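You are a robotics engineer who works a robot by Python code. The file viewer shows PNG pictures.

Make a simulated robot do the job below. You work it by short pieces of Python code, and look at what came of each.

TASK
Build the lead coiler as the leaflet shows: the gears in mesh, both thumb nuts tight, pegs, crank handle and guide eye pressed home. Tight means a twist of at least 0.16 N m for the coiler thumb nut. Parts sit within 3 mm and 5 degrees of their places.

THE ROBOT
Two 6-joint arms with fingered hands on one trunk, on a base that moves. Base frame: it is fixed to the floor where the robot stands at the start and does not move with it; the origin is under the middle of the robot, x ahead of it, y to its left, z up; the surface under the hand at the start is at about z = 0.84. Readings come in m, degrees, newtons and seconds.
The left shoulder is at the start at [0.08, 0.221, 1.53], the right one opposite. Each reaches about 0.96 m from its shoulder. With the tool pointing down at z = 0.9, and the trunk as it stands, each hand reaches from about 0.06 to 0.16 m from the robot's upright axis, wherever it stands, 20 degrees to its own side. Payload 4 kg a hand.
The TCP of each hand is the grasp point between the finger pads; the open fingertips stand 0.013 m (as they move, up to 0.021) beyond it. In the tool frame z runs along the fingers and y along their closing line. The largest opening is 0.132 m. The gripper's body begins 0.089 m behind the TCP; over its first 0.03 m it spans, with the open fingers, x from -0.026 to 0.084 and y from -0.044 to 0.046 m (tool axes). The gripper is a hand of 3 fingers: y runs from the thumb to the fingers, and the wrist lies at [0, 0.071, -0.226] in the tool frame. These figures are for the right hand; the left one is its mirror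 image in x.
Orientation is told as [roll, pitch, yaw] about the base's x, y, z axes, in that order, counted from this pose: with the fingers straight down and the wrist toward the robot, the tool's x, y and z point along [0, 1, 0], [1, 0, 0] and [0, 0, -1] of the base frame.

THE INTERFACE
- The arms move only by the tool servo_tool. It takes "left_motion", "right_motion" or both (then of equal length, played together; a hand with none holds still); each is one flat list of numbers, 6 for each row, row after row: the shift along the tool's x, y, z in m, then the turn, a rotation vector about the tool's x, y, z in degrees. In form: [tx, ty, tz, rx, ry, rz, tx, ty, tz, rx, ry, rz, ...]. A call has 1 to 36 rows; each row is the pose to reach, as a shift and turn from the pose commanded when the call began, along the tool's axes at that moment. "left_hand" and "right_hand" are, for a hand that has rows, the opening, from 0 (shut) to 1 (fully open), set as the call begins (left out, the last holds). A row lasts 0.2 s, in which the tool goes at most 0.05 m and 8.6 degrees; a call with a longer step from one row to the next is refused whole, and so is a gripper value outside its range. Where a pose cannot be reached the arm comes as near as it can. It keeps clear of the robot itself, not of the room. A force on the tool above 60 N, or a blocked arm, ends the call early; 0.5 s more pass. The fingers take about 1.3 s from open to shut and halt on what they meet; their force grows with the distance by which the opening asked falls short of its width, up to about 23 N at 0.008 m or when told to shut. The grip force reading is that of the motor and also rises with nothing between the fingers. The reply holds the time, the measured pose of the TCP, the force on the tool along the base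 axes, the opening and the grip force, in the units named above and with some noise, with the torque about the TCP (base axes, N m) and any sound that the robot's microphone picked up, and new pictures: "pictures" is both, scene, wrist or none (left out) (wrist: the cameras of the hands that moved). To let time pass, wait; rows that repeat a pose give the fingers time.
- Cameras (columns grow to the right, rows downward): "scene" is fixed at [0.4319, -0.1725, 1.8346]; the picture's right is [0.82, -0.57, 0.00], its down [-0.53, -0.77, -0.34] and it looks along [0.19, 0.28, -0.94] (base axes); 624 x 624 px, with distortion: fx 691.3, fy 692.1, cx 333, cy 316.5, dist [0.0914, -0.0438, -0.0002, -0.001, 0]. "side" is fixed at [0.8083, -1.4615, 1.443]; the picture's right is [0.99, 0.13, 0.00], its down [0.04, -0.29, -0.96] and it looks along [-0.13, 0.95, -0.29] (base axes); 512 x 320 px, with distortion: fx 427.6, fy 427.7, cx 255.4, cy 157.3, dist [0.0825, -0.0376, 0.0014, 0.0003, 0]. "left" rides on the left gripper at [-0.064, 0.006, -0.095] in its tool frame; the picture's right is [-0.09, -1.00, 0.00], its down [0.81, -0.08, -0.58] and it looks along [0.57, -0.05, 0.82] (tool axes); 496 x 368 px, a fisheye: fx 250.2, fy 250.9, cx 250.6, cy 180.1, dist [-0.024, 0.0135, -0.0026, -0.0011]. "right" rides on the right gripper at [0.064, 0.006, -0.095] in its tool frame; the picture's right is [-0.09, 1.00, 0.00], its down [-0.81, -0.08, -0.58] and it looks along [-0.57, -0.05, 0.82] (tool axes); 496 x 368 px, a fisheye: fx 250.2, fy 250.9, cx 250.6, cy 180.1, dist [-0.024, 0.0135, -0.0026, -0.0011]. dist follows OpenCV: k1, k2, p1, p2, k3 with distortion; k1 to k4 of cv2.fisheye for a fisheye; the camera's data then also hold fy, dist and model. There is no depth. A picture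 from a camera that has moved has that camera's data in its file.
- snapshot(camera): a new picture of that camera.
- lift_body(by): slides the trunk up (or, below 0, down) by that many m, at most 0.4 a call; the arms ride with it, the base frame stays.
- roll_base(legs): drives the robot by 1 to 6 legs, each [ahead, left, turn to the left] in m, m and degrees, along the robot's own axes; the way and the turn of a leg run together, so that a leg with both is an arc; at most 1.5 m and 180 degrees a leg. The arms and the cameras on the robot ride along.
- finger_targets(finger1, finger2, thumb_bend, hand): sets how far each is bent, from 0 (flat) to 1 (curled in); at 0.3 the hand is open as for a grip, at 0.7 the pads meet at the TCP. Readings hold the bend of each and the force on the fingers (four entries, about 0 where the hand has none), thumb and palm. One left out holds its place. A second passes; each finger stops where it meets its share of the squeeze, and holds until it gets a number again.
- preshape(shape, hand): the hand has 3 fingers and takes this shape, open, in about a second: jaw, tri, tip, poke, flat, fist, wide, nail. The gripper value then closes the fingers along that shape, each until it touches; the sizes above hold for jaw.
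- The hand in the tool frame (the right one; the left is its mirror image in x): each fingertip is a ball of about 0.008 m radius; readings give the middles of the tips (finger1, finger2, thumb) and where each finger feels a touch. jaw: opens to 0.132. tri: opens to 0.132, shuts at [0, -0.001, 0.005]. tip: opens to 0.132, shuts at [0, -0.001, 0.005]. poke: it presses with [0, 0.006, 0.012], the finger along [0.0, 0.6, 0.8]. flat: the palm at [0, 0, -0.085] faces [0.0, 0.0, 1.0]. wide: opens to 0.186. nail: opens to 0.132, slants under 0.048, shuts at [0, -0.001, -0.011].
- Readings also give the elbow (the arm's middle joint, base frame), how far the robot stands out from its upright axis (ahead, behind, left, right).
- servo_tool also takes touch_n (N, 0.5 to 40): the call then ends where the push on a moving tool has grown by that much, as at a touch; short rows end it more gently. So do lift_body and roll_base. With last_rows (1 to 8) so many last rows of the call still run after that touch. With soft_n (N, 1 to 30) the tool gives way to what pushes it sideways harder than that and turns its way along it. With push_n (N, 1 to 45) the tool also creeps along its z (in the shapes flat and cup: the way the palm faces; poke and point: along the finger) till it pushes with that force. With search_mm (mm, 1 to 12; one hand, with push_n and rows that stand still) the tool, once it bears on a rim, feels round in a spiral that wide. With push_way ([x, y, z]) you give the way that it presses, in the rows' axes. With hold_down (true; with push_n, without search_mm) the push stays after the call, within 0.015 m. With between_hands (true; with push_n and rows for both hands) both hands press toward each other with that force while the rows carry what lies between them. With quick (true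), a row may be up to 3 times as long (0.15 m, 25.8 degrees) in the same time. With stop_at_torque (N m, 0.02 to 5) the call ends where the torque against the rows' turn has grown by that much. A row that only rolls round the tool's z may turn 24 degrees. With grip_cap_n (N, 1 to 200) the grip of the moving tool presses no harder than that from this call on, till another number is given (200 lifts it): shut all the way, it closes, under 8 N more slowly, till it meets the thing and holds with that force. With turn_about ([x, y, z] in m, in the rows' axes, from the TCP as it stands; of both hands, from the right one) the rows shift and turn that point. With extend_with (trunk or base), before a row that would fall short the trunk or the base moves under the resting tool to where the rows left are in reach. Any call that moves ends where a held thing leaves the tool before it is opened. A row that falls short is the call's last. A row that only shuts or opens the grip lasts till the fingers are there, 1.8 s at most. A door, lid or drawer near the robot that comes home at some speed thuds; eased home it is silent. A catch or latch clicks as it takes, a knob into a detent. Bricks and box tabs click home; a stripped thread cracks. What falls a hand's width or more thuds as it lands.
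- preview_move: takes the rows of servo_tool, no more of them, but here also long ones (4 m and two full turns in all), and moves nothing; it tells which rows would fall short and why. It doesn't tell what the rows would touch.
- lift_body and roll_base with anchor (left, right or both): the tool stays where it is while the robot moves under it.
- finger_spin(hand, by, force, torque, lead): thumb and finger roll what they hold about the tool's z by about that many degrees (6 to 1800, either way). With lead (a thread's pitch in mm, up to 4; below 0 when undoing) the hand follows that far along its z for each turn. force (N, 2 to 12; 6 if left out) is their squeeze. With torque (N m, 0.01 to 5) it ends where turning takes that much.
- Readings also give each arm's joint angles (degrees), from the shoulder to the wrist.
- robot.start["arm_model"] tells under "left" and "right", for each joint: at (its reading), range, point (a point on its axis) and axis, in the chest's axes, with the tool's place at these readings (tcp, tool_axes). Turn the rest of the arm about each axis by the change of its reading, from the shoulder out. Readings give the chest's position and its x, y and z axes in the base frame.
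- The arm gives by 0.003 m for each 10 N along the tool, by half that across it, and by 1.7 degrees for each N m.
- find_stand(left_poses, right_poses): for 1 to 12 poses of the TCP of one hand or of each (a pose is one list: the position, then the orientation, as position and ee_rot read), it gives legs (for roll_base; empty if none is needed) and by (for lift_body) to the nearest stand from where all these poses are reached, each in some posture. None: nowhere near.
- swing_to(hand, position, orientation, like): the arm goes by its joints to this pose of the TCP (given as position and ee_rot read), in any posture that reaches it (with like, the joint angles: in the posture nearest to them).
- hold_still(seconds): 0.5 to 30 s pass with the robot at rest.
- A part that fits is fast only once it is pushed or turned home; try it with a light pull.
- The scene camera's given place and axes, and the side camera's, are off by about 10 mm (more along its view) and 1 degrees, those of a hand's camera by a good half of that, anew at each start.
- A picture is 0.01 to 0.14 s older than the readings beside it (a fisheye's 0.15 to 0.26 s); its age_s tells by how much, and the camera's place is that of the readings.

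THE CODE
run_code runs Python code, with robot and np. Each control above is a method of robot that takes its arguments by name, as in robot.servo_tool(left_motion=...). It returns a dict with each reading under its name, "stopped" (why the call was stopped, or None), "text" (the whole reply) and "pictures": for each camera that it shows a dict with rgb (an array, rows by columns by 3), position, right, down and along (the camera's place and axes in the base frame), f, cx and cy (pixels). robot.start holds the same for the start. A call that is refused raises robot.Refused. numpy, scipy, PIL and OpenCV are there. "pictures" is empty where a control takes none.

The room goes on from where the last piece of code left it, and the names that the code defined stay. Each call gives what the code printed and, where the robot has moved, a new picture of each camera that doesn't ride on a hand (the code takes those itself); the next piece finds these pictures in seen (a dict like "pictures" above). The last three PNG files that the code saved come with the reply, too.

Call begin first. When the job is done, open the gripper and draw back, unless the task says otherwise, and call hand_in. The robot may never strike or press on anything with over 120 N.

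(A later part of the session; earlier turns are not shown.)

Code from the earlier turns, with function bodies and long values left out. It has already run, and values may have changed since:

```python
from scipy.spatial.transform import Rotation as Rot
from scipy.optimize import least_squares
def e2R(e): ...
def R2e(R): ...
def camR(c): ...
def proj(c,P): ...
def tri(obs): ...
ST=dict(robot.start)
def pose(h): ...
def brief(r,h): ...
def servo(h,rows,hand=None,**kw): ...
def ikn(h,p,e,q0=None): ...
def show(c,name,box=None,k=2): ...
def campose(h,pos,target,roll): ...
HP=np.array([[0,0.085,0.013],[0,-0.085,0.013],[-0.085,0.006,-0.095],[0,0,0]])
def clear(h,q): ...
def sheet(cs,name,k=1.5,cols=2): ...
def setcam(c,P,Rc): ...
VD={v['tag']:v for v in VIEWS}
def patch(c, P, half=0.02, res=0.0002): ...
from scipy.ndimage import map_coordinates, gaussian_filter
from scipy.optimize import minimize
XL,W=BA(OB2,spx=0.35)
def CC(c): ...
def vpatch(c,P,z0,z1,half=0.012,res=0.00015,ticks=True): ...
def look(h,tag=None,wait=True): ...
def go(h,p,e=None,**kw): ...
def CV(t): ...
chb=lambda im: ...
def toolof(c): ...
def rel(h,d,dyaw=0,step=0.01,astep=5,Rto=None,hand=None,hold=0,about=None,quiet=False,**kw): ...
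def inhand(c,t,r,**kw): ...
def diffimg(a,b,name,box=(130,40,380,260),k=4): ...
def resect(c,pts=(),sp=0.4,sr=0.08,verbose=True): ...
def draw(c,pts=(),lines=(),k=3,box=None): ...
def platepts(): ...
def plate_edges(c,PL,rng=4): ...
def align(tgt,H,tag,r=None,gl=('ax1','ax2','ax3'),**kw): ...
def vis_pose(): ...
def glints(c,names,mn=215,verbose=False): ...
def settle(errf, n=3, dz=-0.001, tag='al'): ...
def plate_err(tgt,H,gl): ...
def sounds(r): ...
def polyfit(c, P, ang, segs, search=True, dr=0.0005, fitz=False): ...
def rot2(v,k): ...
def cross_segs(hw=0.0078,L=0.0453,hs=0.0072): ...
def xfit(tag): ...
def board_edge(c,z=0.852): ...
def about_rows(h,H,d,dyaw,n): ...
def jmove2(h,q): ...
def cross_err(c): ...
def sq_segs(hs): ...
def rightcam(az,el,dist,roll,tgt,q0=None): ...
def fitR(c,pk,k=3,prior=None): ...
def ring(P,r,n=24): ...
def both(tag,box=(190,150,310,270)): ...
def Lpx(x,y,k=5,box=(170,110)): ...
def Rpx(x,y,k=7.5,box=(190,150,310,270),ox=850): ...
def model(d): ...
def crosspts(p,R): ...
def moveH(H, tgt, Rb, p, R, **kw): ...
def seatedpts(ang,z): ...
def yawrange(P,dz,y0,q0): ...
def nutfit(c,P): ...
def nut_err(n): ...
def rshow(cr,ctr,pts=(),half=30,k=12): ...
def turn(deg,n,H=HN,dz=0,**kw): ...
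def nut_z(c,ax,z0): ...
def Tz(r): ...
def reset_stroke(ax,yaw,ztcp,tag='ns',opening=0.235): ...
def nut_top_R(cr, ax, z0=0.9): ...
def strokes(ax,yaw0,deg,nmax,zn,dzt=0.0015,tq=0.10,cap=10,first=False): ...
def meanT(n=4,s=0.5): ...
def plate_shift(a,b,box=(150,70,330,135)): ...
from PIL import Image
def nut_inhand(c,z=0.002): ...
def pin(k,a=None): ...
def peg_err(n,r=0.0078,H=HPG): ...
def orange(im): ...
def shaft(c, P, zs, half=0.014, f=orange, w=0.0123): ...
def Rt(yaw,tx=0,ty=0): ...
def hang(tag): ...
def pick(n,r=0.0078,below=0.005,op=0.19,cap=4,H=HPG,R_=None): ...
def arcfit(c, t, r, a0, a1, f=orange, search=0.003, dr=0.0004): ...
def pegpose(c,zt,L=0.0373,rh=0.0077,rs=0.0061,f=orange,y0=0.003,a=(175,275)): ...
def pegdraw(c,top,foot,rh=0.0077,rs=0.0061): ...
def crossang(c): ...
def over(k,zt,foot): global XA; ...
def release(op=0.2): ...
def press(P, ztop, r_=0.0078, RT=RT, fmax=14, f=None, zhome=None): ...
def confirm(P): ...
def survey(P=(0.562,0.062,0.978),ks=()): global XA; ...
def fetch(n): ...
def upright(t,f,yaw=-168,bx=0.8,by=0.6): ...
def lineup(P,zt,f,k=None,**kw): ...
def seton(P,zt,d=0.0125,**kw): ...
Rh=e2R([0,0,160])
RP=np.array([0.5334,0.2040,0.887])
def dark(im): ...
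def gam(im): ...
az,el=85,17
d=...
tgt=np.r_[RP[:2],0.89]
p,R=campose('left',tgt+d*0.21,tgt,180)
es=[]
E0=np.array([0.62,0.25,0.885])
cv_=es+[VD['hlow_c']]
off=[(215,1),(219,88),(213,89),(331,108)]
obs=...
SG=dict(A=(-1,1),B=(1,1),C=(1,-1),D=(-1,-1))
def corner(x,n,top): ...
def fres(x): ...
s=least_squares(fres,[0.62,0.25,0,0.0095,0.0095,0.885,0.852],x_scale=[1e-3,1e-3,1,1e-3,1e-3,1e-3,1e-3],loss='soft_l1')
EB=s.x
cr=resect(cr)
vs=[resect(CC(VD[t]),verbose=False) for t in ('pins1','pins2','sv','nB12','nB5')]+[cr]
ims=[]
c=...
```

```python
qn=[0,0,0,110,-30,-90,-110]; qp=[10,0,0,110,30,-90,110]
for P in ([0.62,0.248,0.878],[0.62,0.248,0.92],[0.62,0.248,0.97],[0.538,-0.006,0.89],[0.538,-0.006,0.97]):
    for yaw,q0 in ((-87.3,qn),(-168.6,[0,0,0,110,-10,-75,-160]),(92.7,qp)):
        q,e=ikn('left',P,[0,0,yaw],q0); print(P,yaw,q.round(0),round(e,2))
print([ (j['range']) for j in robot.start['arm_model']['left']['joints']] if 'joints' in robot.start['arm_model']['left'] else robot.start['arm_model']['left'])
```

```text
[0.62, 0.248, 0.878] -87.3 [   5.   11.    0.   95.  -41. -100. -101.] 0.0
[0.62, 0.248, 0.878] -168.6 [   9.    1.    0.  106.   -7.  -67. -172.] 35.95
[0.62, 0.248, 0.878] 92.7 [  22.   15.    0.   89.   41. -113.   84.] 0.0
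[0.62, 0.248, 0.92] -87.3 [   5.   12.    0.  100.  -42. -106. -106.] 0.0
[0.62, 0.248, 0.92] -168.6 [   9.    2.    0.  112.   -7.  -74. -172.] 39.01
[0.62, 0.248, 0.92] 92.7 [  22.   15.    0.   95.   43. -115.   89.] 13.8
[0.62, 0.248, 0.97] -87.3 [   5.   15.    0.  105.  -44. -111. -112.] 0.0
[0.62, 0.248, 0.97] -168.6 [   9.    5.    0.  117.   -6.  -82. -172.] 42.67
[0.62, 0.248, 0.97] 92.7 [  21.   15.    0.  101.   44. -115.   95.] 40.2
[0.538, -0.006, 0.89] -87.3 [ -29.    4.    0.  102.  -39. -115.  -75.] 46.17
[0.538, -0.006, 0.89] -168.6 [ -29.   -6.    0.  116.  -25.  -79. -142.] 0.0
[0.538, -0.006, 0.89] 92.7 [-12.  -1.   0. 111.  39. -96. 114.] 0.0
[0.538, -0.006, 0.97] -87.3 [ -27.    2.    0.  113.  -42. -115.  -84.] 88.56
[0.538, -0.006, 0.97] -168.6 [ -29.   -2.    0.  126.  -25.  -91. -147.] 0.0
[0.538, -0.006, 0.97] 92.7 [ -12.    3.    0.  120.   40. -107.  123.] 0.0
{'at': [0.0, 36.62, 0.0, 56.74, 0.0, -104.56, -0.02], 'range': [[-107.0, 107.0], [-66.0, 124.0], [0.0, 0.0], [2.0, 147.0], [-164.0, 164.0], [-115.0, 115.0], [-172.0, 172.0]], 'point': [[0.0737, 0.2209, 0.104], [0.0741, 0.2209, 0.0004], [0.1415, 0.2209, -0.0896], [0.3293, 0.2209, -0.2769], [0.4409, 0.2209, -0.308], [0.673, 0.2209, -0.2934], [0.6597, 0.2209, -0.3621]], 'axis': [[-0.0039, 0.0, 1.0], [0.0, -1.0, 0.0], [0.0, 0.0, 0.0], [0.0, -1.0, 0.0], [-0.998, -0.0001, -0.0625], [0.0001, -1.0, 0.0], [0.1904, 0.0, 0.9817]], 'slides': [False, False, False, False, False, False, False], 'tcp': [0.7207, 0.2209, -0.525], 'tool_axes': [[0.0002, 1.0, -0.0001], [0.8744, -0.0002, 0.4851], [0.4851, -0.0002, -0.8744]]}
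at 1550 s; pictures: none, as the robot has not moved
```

```python
go('left',[0.61,0.22,0.97],[0,0,135],hand=0.3,quiet=True)
go('left',[0.60,0.15,1.05],[0,0,140],quiet=True)
q,e=ikn('left',[0.62,0.13,1.05],[0,0,-165],[0,0,0,110,-10,-75,-160]); print(q,e,clear('left',q))
jmove2('left',q)
Re=e2R([0,0,-168.6])
p,R=pose('right'); go('right',p+np.array([0.0,-0.055,0.005]),R,step=0.015)
ts=[]
go('left',[0.55,0.0,0.98],Re,hand=0.35,quiet=True)
for P,tag in (([0.545,-0.035,0.945],'t1'),([0.54,-0.012,0.905],'t2')):
    go('left',P,Re,step=0.01,quiet=True)
    c=CC(look('left',tag)); c=resect(c,glints(c,['ax3'])); ts.append(c)
ims=[]
for c in ts:
    im=gam(patch(c,np.r_[W['tab'][:2],0.874],0.012,0.00005)); ims.append(im)
Image.fromarray(np.hstack(ims)).save('a.png')
sheet([draw(c,platepts(),k=1.5) for c in ts],'b.png',k=1)
```

```text
[  -4.4443   11.7394    0.      125.0526  -12.5321  -98.3608 -166.6707] 8.988870180202843e-13 (np.float64(0.21006995200280976), np.float64(1.0360286490253994))
left t=1559.7 p [0.7506 0.1111 1.1517] e [-3.4, -75.7, -8.7] F [-0.2, 0.5, -0.4] T [0.0, 0.01, 0.0] w 0.0396 g 0.0 stop: None
[2.1, 11.4, 0.0, 125.9, 8.9, -102.3, -9.0]
left t=1566.6 p [0.6252 0.1299 1.0469] e [0.0, 0.1, -165.0] F [0.5, 0.1, -0.1] T [0.0, 0.01, 0.01] w 0.0396 g 0.1 stop: None
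[-4.4, 11.5, 0.0, 125.2, -12.5, -97.9, -166.8]
right t=1568.0 p [ 0.5743 -0.1396  0.9679] e [-29.7, 2.7, -168.3] F [-0.1, -0.7, -0.6] T [0.02, 0.01, -0.04] w 0.132 g 0.1 stop: None
resect [ 0  0 20  0] [-0.54 -0.08 -0.25 -0.01  0.07 -0.  ] edge res [0.04]
resect [18  0 11  0] [-0.08  0.57 -0.12  0.06 -0.04  0.03] edge res [-0.05, -0.09]
at 1574 s; pictures: scene, side, a.png, b.png
```

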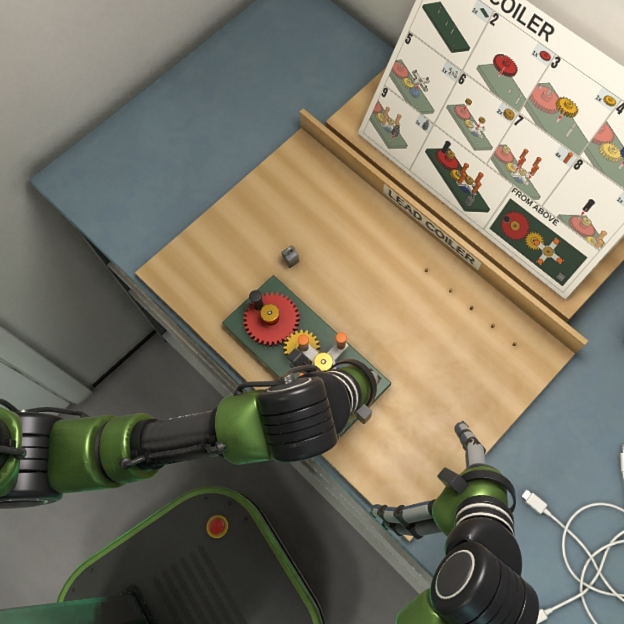

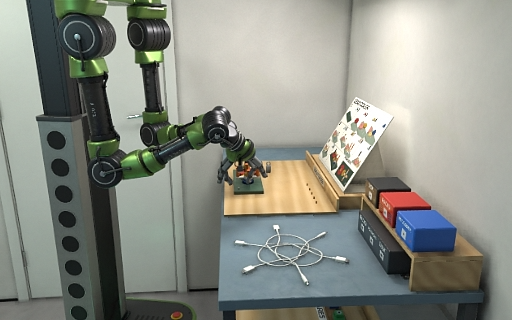

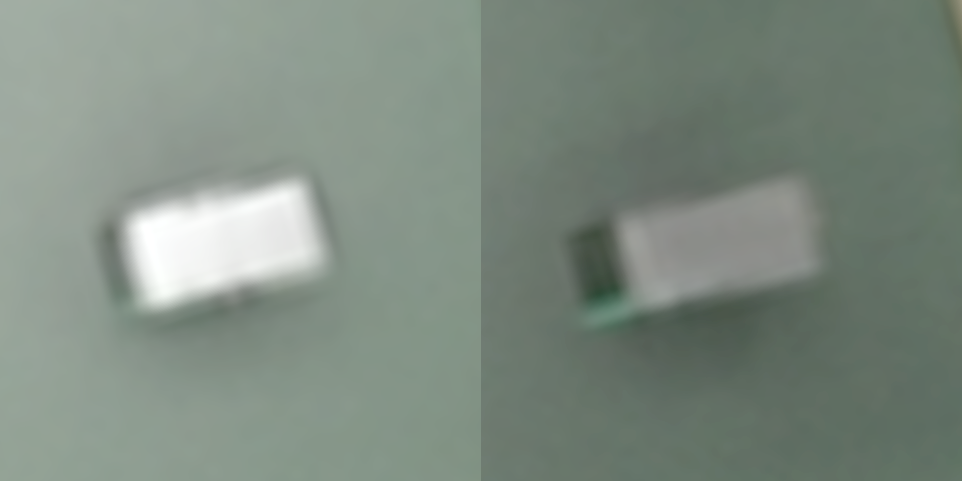

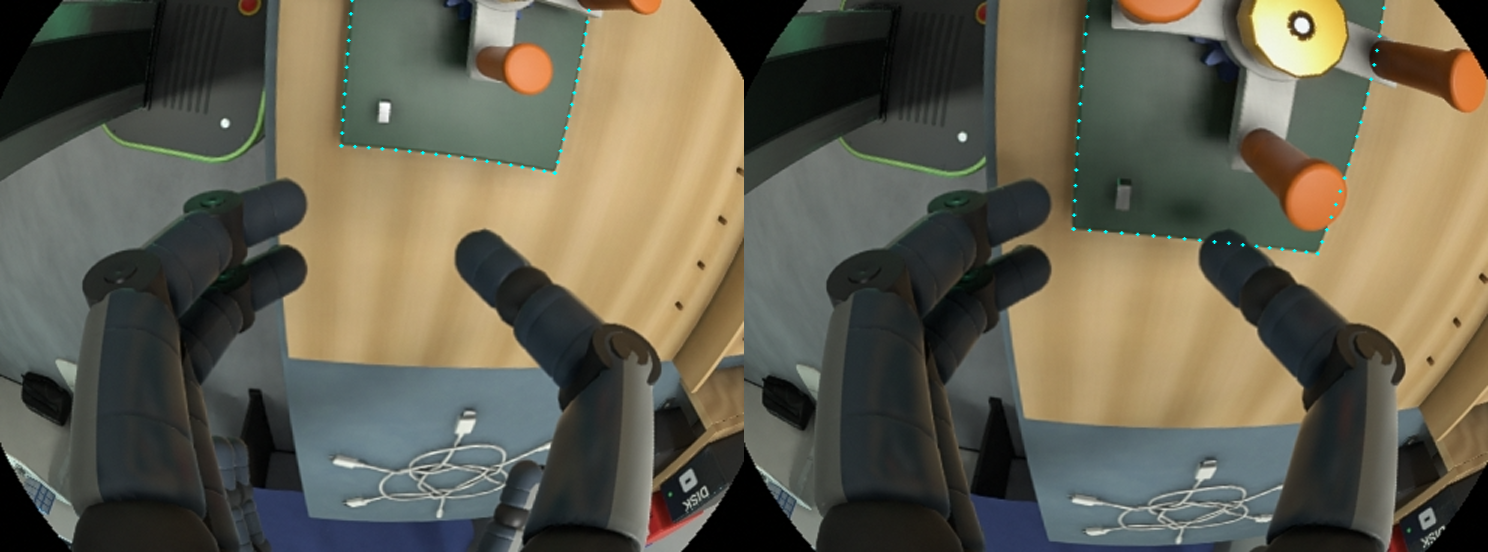

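```python
TAB=np.array([0.5377,-0.00615,0.8735])
go('left',[0.54,-0.012,0.975],Re,step=0.012,quiet=True)
go('left',[0.62,0.10,0.975],[0,0,-135],quiet=True)
Rk=e2R([0,0,-87.3]); HE=np.array([0,0.0,0])
go('left',np.r_[EB[:2],0.955],Rk,hand=0.27,quiet=True)
go('left',np.r_[EB[:2],0.92],Rk,step=0.01,quiet=True)
def boxfit(c,x0,edges=None,free=(0,1,2),ztop=None,plot=False):
    # fits the block's outline (darker and bluer than wood) ; x=[cx,cy,ang,a,b,ztop,zbot]
    im=c['rgb'].astype(float); g=gaussian_filter(im[...,2]/(im[...,0]+5),0.6)
    def segs(x):
        P={(n,t):corner(x,n,t) for n in 'ABCD' for t in(0,1)}; UV={k:proj(c,v) for k,v in P.items()}
        from scipy.spatial import ConvexHull
        ks=list(UV); h=ConvexHull(np.array([UV[k] for k in ks])).vertices; return [(UV[ks[h[i]]],UV[ks[h[(i+1)%len(h)]]]) for i in range(len(h))]
    def sc(d):
        x=np.array(x0,float); x[list(free)]+=d*np.array([1e-3,1e-3,1,1e-3,1e-3,1e-3,1e-3])[list(free)]; tot=0;L=0
        for a,b in segs(x):
            l=np.linalg.norm(b-a); t=(b-a)/l; n=np.array([t[1],-t[0]]); U=a+(b-a)*np.linspace(0.1,0.9,12)[:,None]
            v=[map_coordinates(g,[(U+s*n)[:,1],(U+s*n)[:,0]],order=1,mode='nearest') for s in(-0.9,0.9)]
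            tot+=l*np.mean(v[0]-v[1]); L+=l
        return -tot/L
    k=len(free); G=np.arange(-2,2.1,0.5); b=min((sc(np.r_[x,y,np.zeros(k-2)]),x,y) for x in G for y in G); d0=np.r_[b[1:],np.zeros(k-2)]
    s=minimize(sc,d0,method='Nelder-Mead',options=dict(xatol=0.01,fatol=1e-5,initial_simplex=d0+np.r_[np.zeros((1,k)),np.eye(k)*0.5]))
    x=np.array(x0,float); x[list(free)]+=s.x*np.array([1e-3,1e-3,1,1e-3,1e-3,1e-3,1e-3])[list(free)]; return x,-s.fun
def boxpts(x): 
    o=[]
    for t in(0,1):
        for a,b in('AB','BC','CD','DA'): o+=[corner(x,a,t)+(corner(x,b,t)-corner(x,a,t))*s for s in np.linspace(0,1,5)]
    return o
EB[3:5]=0.0095; EB[6]=0.852
c=resect(CC(look('left','e4'))); x,s=boxfit(c,EB); print(x,s,toolof(c)[0])
for v in es: print(boxfit(v,EB))
Image.fromarray(gam(draw(c,boxpts(x),k=8,box=(205,80,305,190)))).save('a.png'); show(c,'b.png')
```

```text
resect [0 0 0 0] [0. 0. 0. 0. 0. 0.] edge res []
[0.6199 0.2491 1.4338 0.0095 0.0095 0.8805 0.852 ] 0.11515733289884537 [0.6204 0.2497 0.9197]
(array([0.6199, 0.2484, 2.854 , 0.0095, 0.0095, 0.8805, 0.852 ]), np.float64(0.16026264670346468))
(array([0.6201, 0.2469, 2.4094, 0.0095, 0.0095, 0.8805, 0.852 ]), np.float64(0.07557808958946162))
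(array([0.6184, 0.2478, 1.8424, 0.0095, 0.0095, 0.8805, 0.852 ]), np.float64(0.09377976194862578))
at 1582 s; pictures: scene, side, a.png, b.png
```

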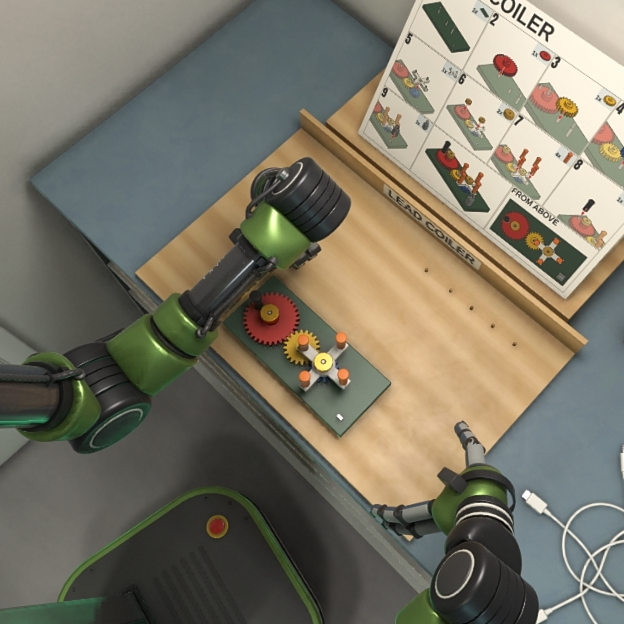

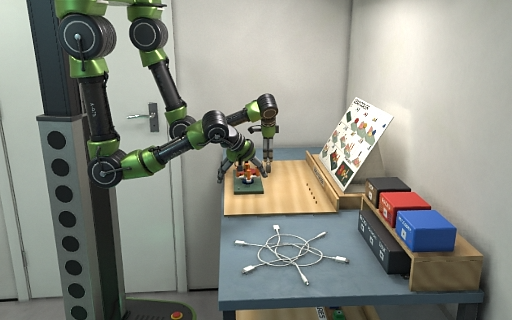

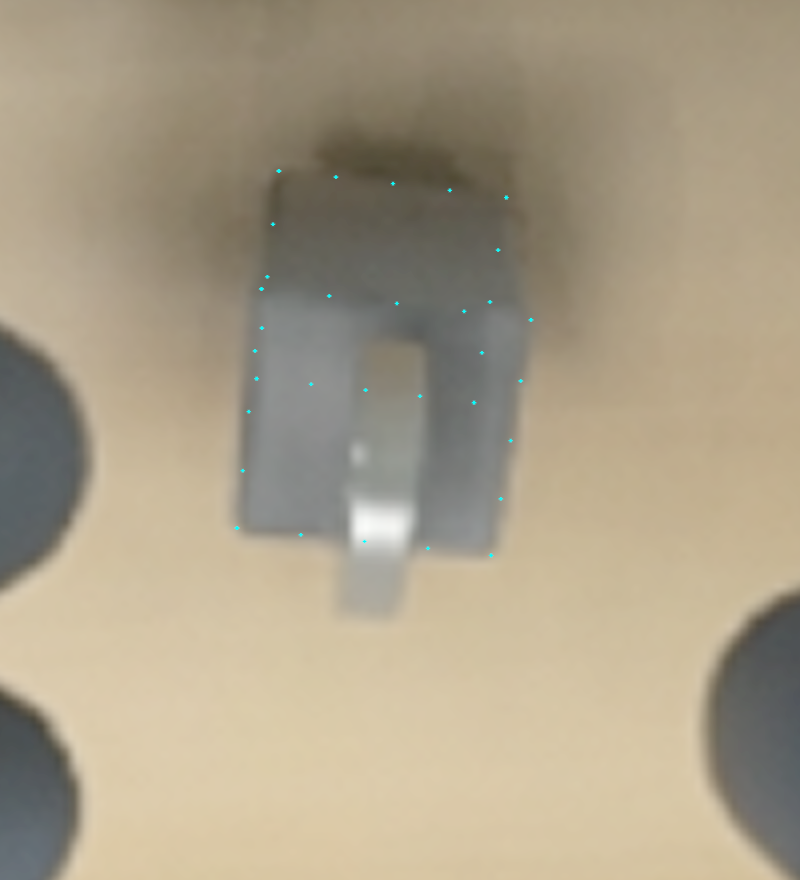

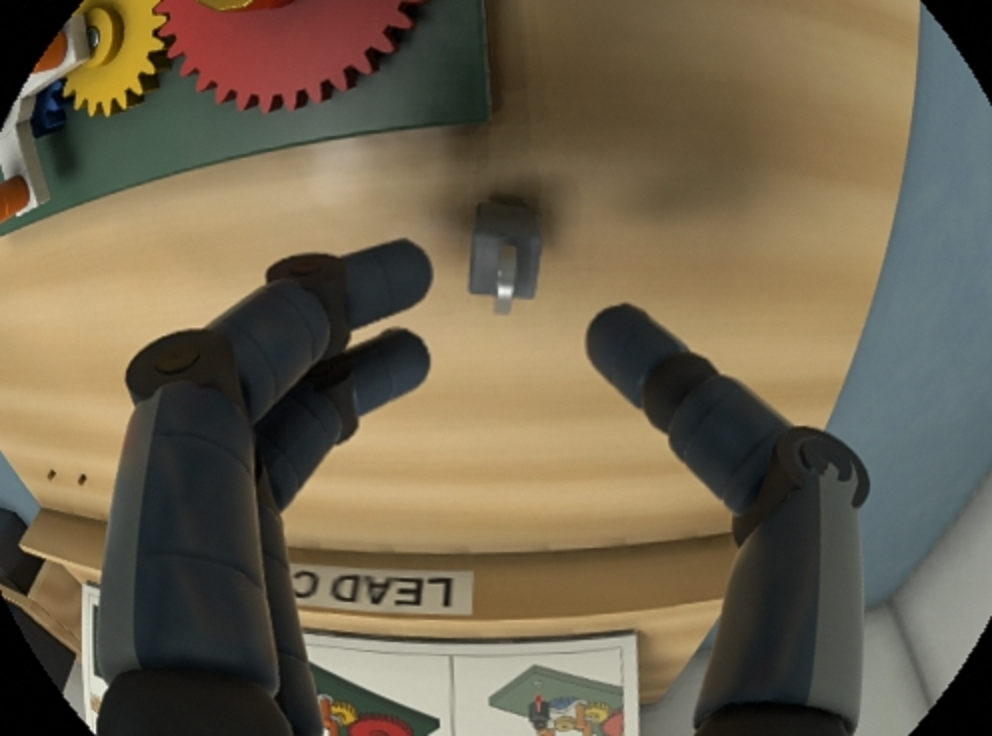

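```python
EB[2]=2.0; Rk=e2R([0,0,-88.0]); HE=np.array([0,0.0002,0])
def eye_err(c):
    x,s=boxfit(c,EB); p,R=toolof(c); print('  tcp',p,'box',x[:3],round(s,3),end=''); return c,np.r_[x[:2],0.8805]-(p+R@HE)
p,R=toolof(c); moveH(HE,np.r_[x[:2],0.893],Rk,p,R)
c=settle(eye_err,2,dz=-0.002)
p,R=pose('left'); rel('left',[0,0,0.881-p[2]],step=0.003,quiet=True)
c=settle(eye_err,3,dz=-0.001)
def eye_inhand(c,zt,x0=None,**kw):
    # the block's pose in the tool frame; the camera is moved into that frame (turned so that z is up)
    p,R=toolof(c); F=np.diag([1,-1,-1.]); M=F@R.T
    cc=setcam(c,M@(np.array(c['position'])-p),M@camR(c))
    x0=np.array([0,0,0,0.0095,0.0095,-zt,-zt-0.0285]) if x0 is None else x0
    x,s=boxfit(cc,x0,**kw); print('in hand: x %.2f y %.2f ang %.1f score %.3f'%(x[0]*1e3,-x[1]*1e3,x[2],s)); return cc,x
ca=CC(look('left','e5')); zt=toolof(ca)[0][2]-0.8805; print(zt); cca,xa=eye_inhand(ca,zt)
rr=servo('left',[0.]*36,hand=0.0,grip_cap_n=6); brief(rr,'left'); print(rr['left_fingertips'],rr['left_finger forces'])
cb=CC(look('left','e6')); ccb,xb=eye_inhand(cb,zt)
sheet([gam(draw(u,boxpts(v),k=6,box=(200,100,310,230))) for u,v in((cca,xa),(ccb,xb))],'a.png',k=1)
```

```text
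tcp [0.6193 0.2489 0.8933] box [0.62   0.2486 2.1376] 0.109  err mm [  0.7   -0.09 -12.82]
  tcp [0.621  0.2483 0.8904] box [0.6192 0.2483 0.127 ] 0.104  err mm [-1.82  0.18 -9.92]
  tcp [0.62   0.2482 0.8809] box [0.6199 0.2485 0.2303] 0.107  err mm [-0.16  0.41 -0.38]
  tcp [0.6187 0.2493 0.8794] box [0.6191 0.2489 0.4735] 0.11  err mm [ 0.35 -0.21  1.08]
  tcp [0.62   0.2481 0.8788] box [0.62   0.2484 0.3252] 0.114  err mm [0.03 0.46 1.66]
-0.0033650374488568557
in hand: x 0.37 y -0.27 ang -1.7 score 0.114
left t=1593.7 p [0.6195 0.2478 0.8768] e [0.3, 0.2, -88.2] F [0.4, 0.7, -0.9] T [0.01, 0.01, 0.0] w 0.0185 g 6.3 stop: None
[[-0.0125, 0.0152, 0.005], [0.0121, 0.015, 0.005], [0.0007, -0.0174, 0.0036]] [2.5, 2.5, 0.0, 0.0, 5.1, 0.0]
in hand: x 0.68 y -0.96 ang 0.4 score 0.057
at 1594 s; pictures: scene, side, a.png
```

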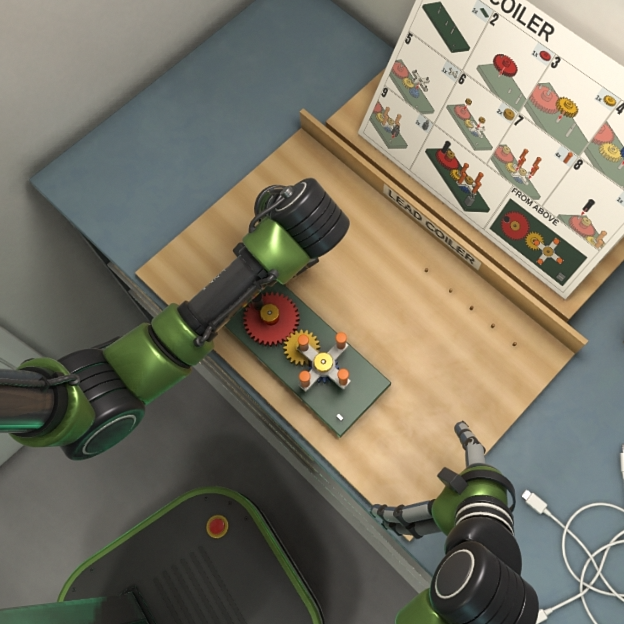

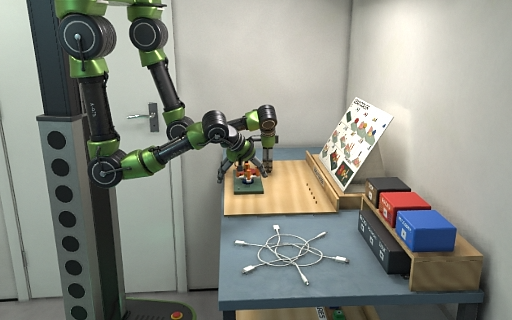

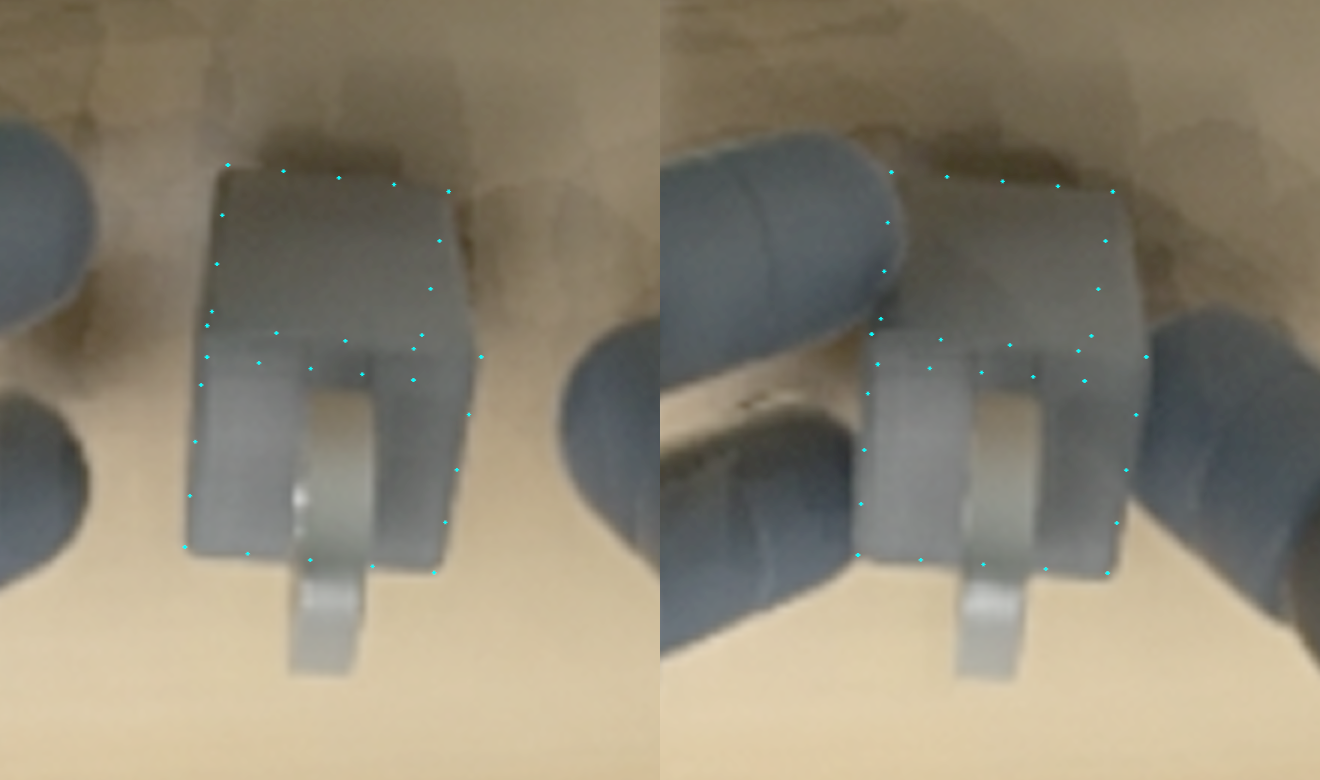

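```python
rel('left',[0,0,0.016],step=0.0015,quiet=True)
c2=CC(look('left','e7')); cc2,x2=eye_inhand(c2,zt); print(ST['left_fingertips'],ST['left_finger forces'])
rel('left',[0,0,0.078],step=0.008,quiet=True)
c3=CC(look('left','e8')); cc3,x3=eye_inhand(c3,zt); print(ST['left_fingertips'],ST['left_finger forces'])
sheet([gam(draw(u,boxpts(v),k=6,box=(200,100,310,230))) for u,v in((cc2,x2),(cc3,x3))],'a.png',k=1)
show(c3,'b.png')
```

```text
in hand: x 0.59 y -1.49 ang 0.2 score 0.055
[[-0.0125, 0.0152, 0.005], [0.0121, 0.015, 0.005], [-0.0002, -0.018, 0.0047]] [2.7, 2.3, 0.1, 0.0, 4.9, 0.1]
in hand: x 1.78 y -1.37 ang 0.9 score 0.055
[[-0.0125, 0.0152, 0.005], [0.0121, 0.015, 0.005], [-0.0002, -0.018, 0.0047]] [2.6, 2.3, 0.0, 0.0, 4.8, 0.0]
at 1600 s; pictures: scene, side, a.png, b.png
```

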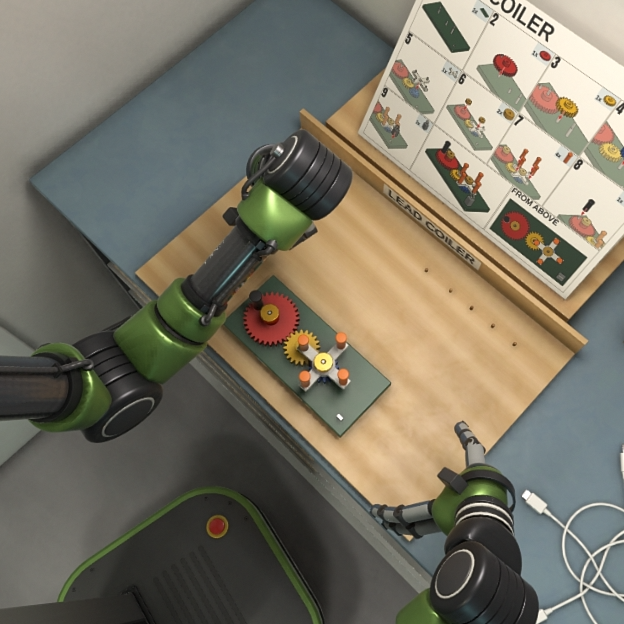

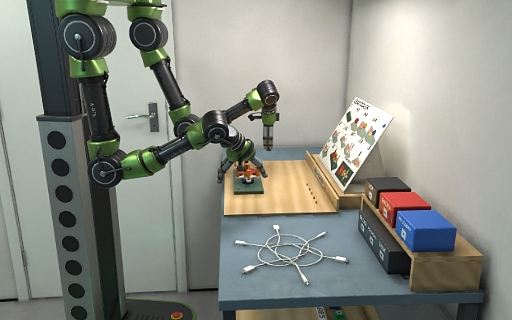

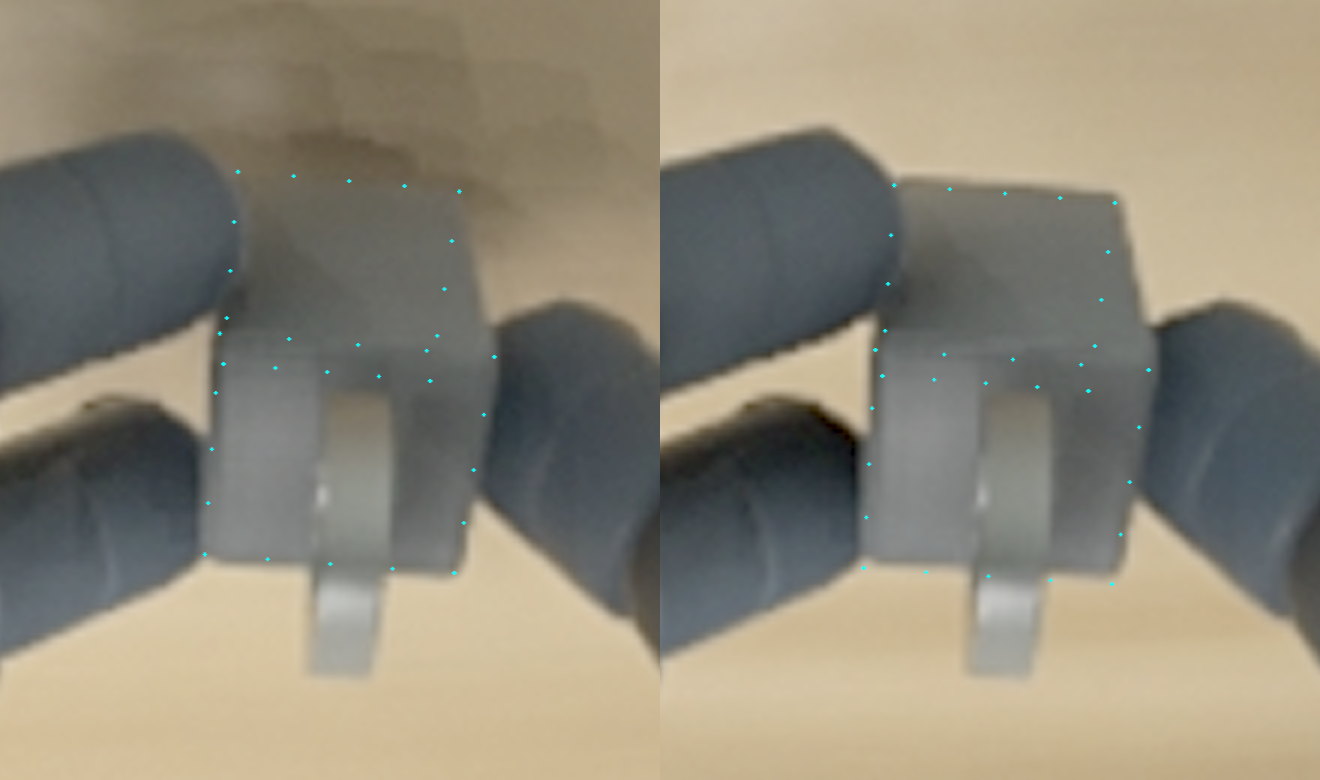

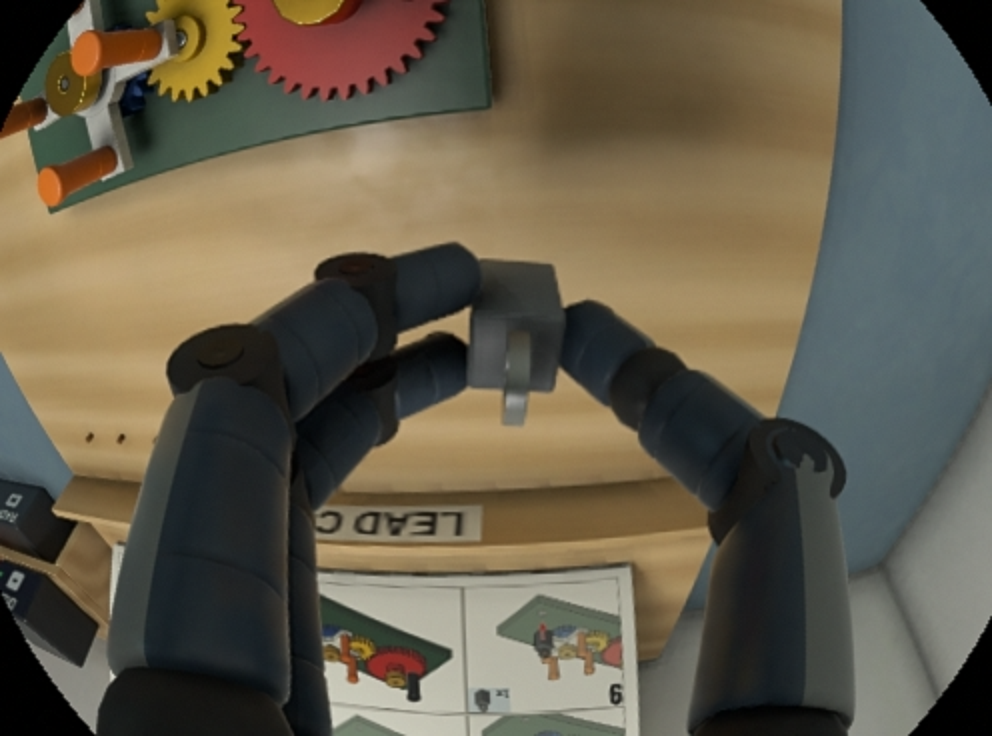

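```python
def eyepose(c,pts,k=6,o=(200,100),zt=zt,ab=None):
    p,R=toolof(c)
    def f(x):
        Rb=Rot.from_rotvec(x[2:5],degrees=True).as_matrix(); a,b=(x[5:7] if ab is None else ab)
        r=[proj(c,p+R@(np.r_[x[:2]*1e-3,zt]+Rb@np.array([sx*a*1e-3,sy*b*1e-3,z])))-(np.array(o)+np.array(uv)/k-0.5) for (sx,sy,z),uv in pts]
        return np.r_[np.concatenate(r),x[2:4]/8,(x[5:7]-9.6)/1.0]
    s=least_squares(f,[0,0,0,0,0,9.6,9.6]); x=s.x; Rb=Rot.from_rotvec(x[2:5],degrees=True).as_matrix(); foot=np.r_[x[:2]*1e-3,zt]+Rb@[0,0,0.0285]
    print(x.round(2),'foot',(foot*1e3).round(2),s.fun[:-4].round(1)); return foot,Rb
pts=[((-1,1,0),(215,337)),((-1,-1,0),(500,355)),((1,-1,0),(458,577)),((1,1,0),(200,558)),((-1,-1,0.0285),(460,194))]
foot,Rbx=eyepose(c3,pts)
go('left',[0.63,0.13,1.0],[0,0,-130],step=0.012,astep=3,quiet=True)
go('left',[0.59,0.03,1.04],[0,0,-165],step=0.012,astep=3,quiet=True)
Rs=Rot.from_euler('x',-32,degrees=True).as_matrix()@e2R([0,0,-165]); print(Rs[:,2],ikn('left',[0.59,0.0,1.06],Rs))
go('left',[0.59,0.0,1.06],Rs,step=0.012,astep=2.5)
cr=CC(look('right','under')); p,R=pose('left')
Image.fromarray(gam(rshow(cr,p+R@foot,[],half=28,k=14))).save('a.png'); show(cr,'b.png')
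```

```text
[ 0.8  -1.52 -0.57  0.37 -0.32  9.6   9.85] foot [ 0.98 -1.24 25.13] [-0.  -0.3 -0.1  0.4  0.1 -0.1  0.1  0.2 -0.1 -0. ]
[ 0.     -0.5299 -0.848 ] (array([  -5.8998,    6.5321,    0.    ,  129.3109,   11.5316,  -94.696 , -142.5334]), np.float64(2.807981525337621e-13))
left t=1610.0 p [ 0.5897 -0.001   1.0592] e [31.3, -8.0, -167.3] F [-0.3, 0.2, 0.1] T [-0.02, -0.01, -0.02] w 0.0169 g 4.9 stop: None
at 1611 s; pictures: scene, side, a.png, b.png
```

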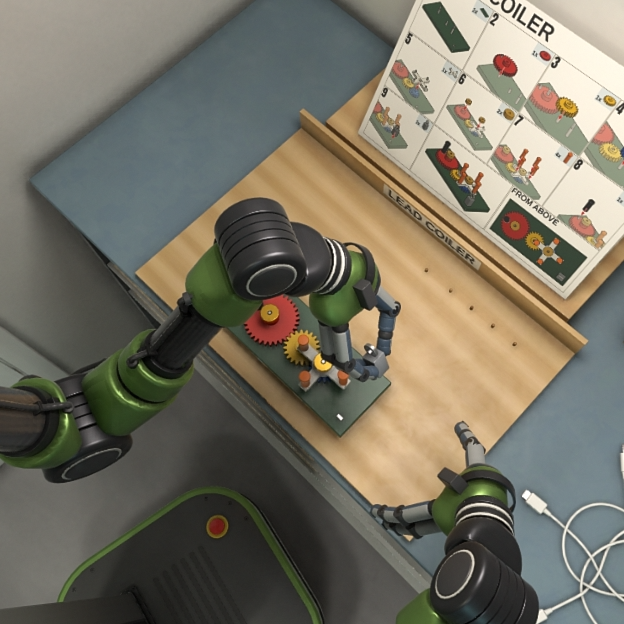

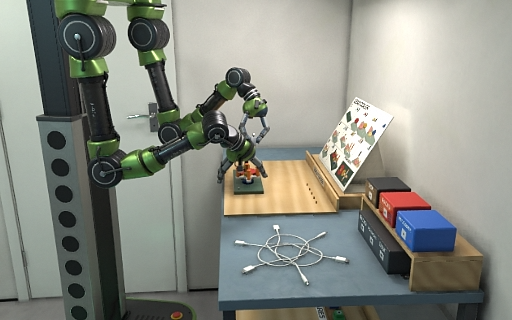

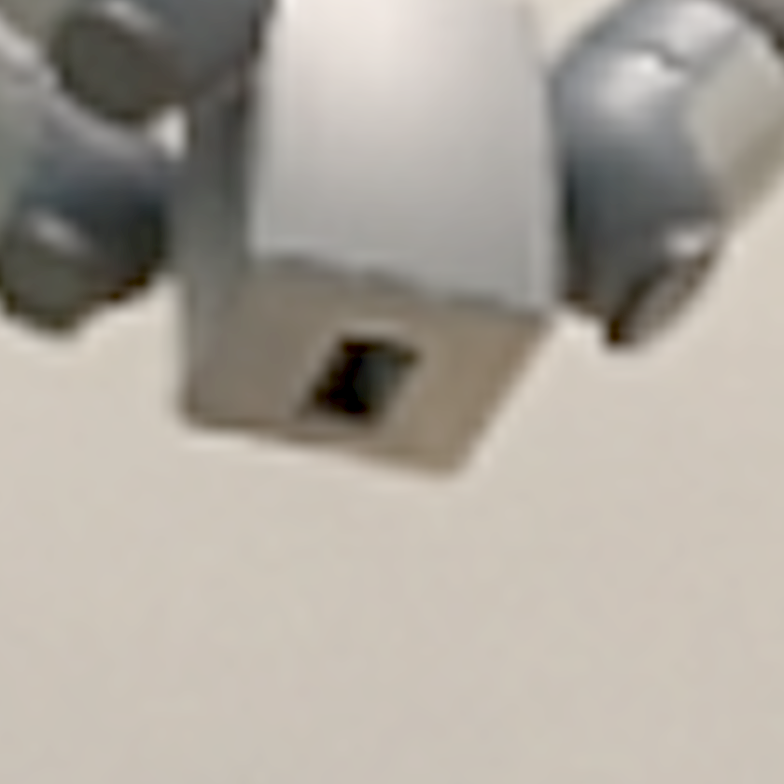

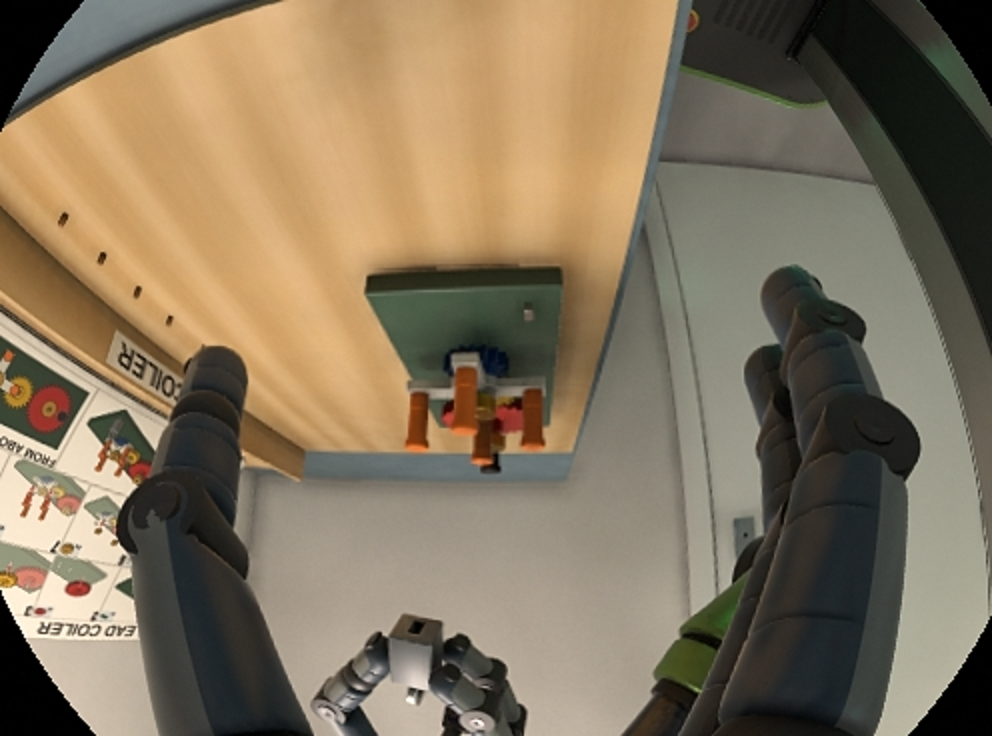

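```python
Re=e2R([0,0,-168.8]); HF=foot.copy()
go('left',[0.56,-0.005,1.01],Re,step=0.012,astep=2.5,quiet=True)
go('left',TAB+[0,0,0.07]-Re@HF,Re,step=0.01,quiet=True)
go('left',TAB+[0,0,0.024]-Re@HF,Re,step=0.008,quiet=True)
c=settle(plate_err(TAB,HF,['ax3']),2,dz=-0.001)
c=CC(look('left','e9')); c=resect(c,glints(c,['ax3'])); cr=resect(CC(look('right','tmp',wait=False))); p,R=toolof(c); print('err',TAB-(p+R@HF))
def rect(P,a,b,ang):
    u=np.array([np.cos(np.radians(ang)),np.sin(np.radians(ang)),0]); v=np.array([-u[1],u[0],0])
    return [P+u*a*i+v*b*j for i in(-1,0,1) for j in(-1,0,1) if i or j]
def eyepts(p,R,HF=HF): return [p+R@(HF+[0.0096*i,0.0098*j,-z]) for i in(-1,-.5,0,.5,1) for j in(-1,-.5,0,.5,1) for z in(0,0.0285) if abs(i)==1 or abs(j)==1]
Image.fromarray(gam(draw(c,rect(TAB,0.0048,0.00245,-78.6)+eyepts(p,R),k=8,box=(205,100,305,215)))).save('a.png')
Image.fromarray(gam(vpatch(cr,TAB,0.86,0.95,half=0.03,res=0.0001))).save('b.png')
```

```text
tcp [ 0.5355 -0.0064  0.9217] [  -0.4     0.   -168.99] 1  err mm [  0.79   0.83 -23.05]
  tcp [ 0.5366 -0.0048  0.9224] [  -0.13   -0.19 -169.13] 1  err mm [ -0.23  -0.63 -23.73]
resect [10  0 18  0] [-0.31 -0.02 -0.06 -0.06  0.12 -0.03] edge res [0.13, 0.14]
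resect [ 0  0 29  0] [ 0.09  0.02  0.06 -0.   -0.01  0.01] edge res [-0.02]
err [ 0.0004 -0.0003 -0.0222]
at 1620 s; pictures: scene, side, a.png, b.png
```

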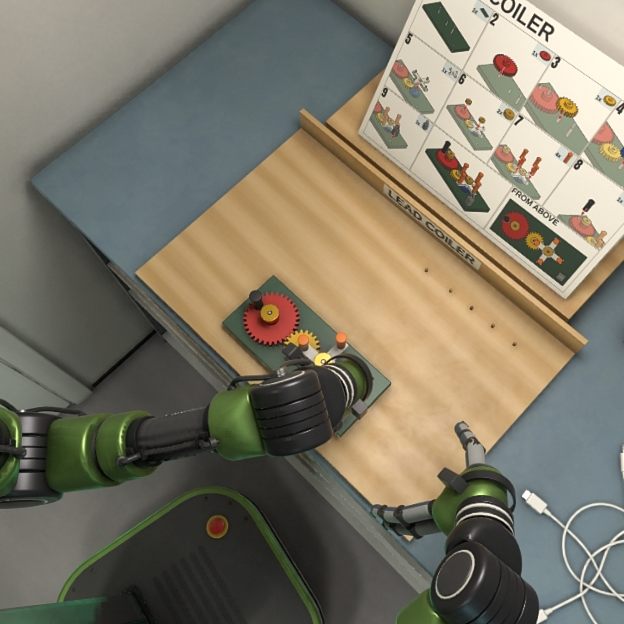

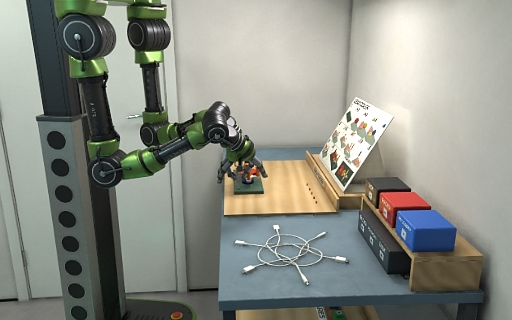

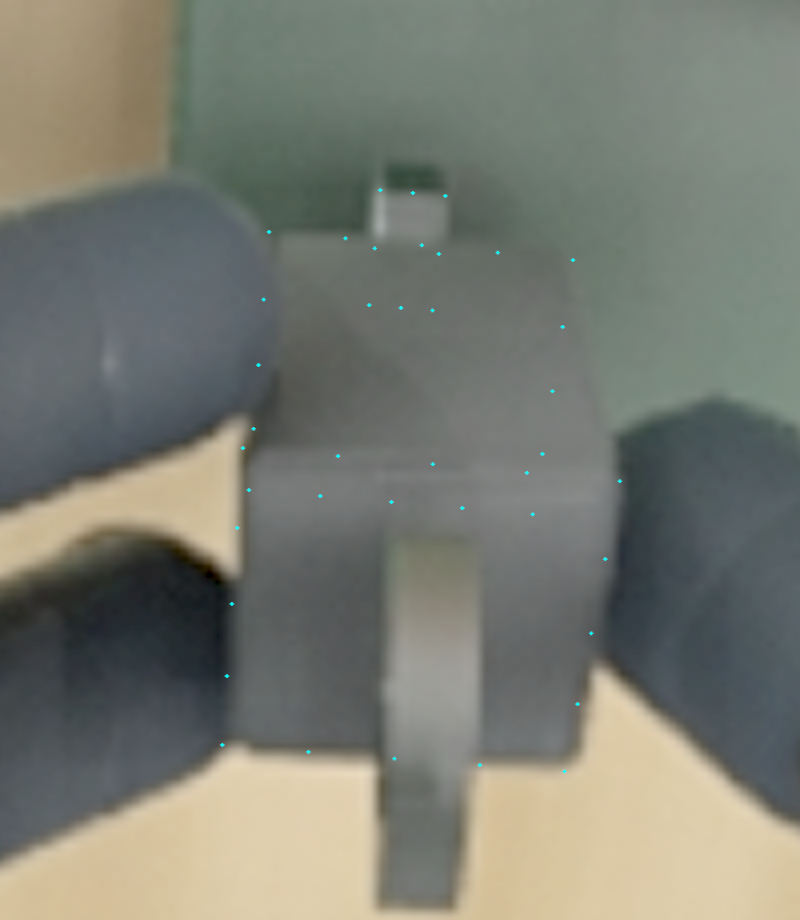

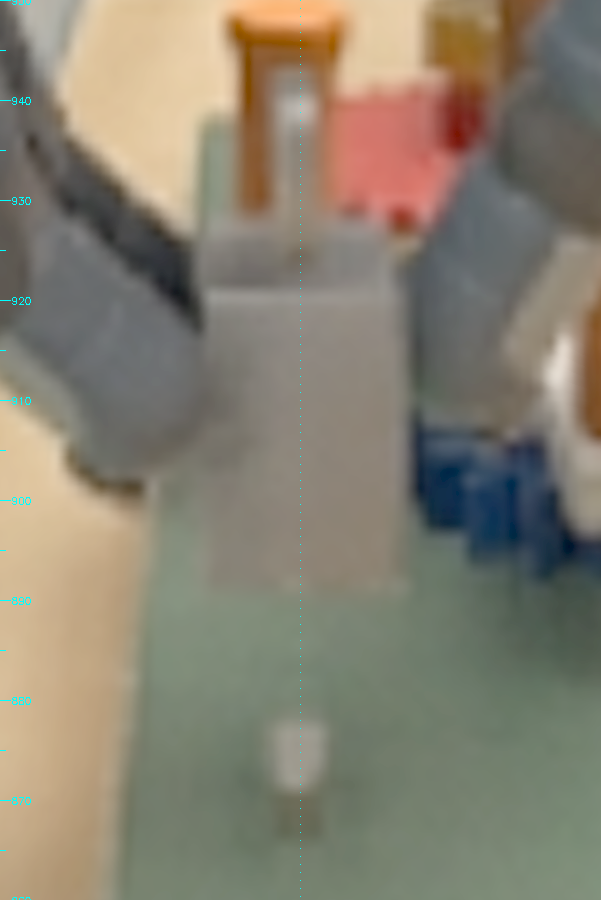

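```python
pts=[((-1,1,0),(245,450)),((-1,-1,0),(619,468)),((1,-1,0),(578,768)),((1,1,0),(232,746)),((-1,-1,0.0285),(571,254))]
foot,Rbx=eyepose(c,pts,k=8,o=(205,100))
HF=foot.copy(); Re=e2R([0,0,-168.6])@Rbx.T; print(R2e(Re))
moveH(HF,TAB+[0,0,0.0075],Re,p,R,step=0.003)
c=settle(plate_err(TAB,HF,['ax3']),4,dz=-0.001)
def eyelook():
    c=CC(look('left','e10')); c=resect(c,glints(c,['ax3'])); cr=resect(CC(look('right','tmp',wait=False)),verbose=False); p,R=toolof(c); print('err',TAB-(p+R@HF),R2e(R),ST['left_mean force'])
    pts=[p+R@(HF+Rbx@[0.0096*i,0.0098*j,-z]) for i in(-1,-.5,0,.5,1) for j in(-1,-.5,0,.5,1) for z in(0,0.0285) if abs(i)==1 or abs(j)==1]
    Image.fromarray(gam(draw(c,pts,k=7,box=(205,100,305,215)))).save('a.png')
    Image.fromarray(gam(vpatch(cr,TAB,0.85,0.93,half=0.03,res=0.0001))).save('b.png'); return c,cr
c,cr=eyelook()
```

```text
[ 0.72 -1.54 -0.17  0.54 -1.89  9.64  9.76] foot [ 0.99 -1.46 25.13] [-0.2 -0.2  0.2  0.2 -0.3 -0.3  0.2  0.3  0.1  0. ]
[  -0.5381    0.1614 -170.4947]
  tcp [ 0.5358 -0.0053  0.9057] [  -0.4     0.02 -170.24] 1  err mm [ 0.27 -0.34 -7.07]
  tcp [ 0.5354 -0.0053  0.9066] [  -0.33   -0.13 -170.3 ] 1  err mm [ 0.76 -0.21 -7.93]
  tcp [ 0.5366 -0.007   0.9042] [  -0.44    0.04 -170.23] 1  err mm [-0.53  1.4  -5.6 ]
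  tcp [ 0.5362 -0.0059  0.9029] [  -0.43   -0.14 -170.26] 1  err mm [-0.06  0.25 -4.24]
resect [ 8  0 10  0] [-0.19 -0.46  1.25 -0.1  -0.03 -0.04] edge res [0.15, -0.01]
err [-0.0005  0.0001 -0.0037] [  -0.3233    0.061  -170.2364] [0.37, 0.2, 0.12]
at 1626 s; pictures: scene, side, a.png, b.png
```

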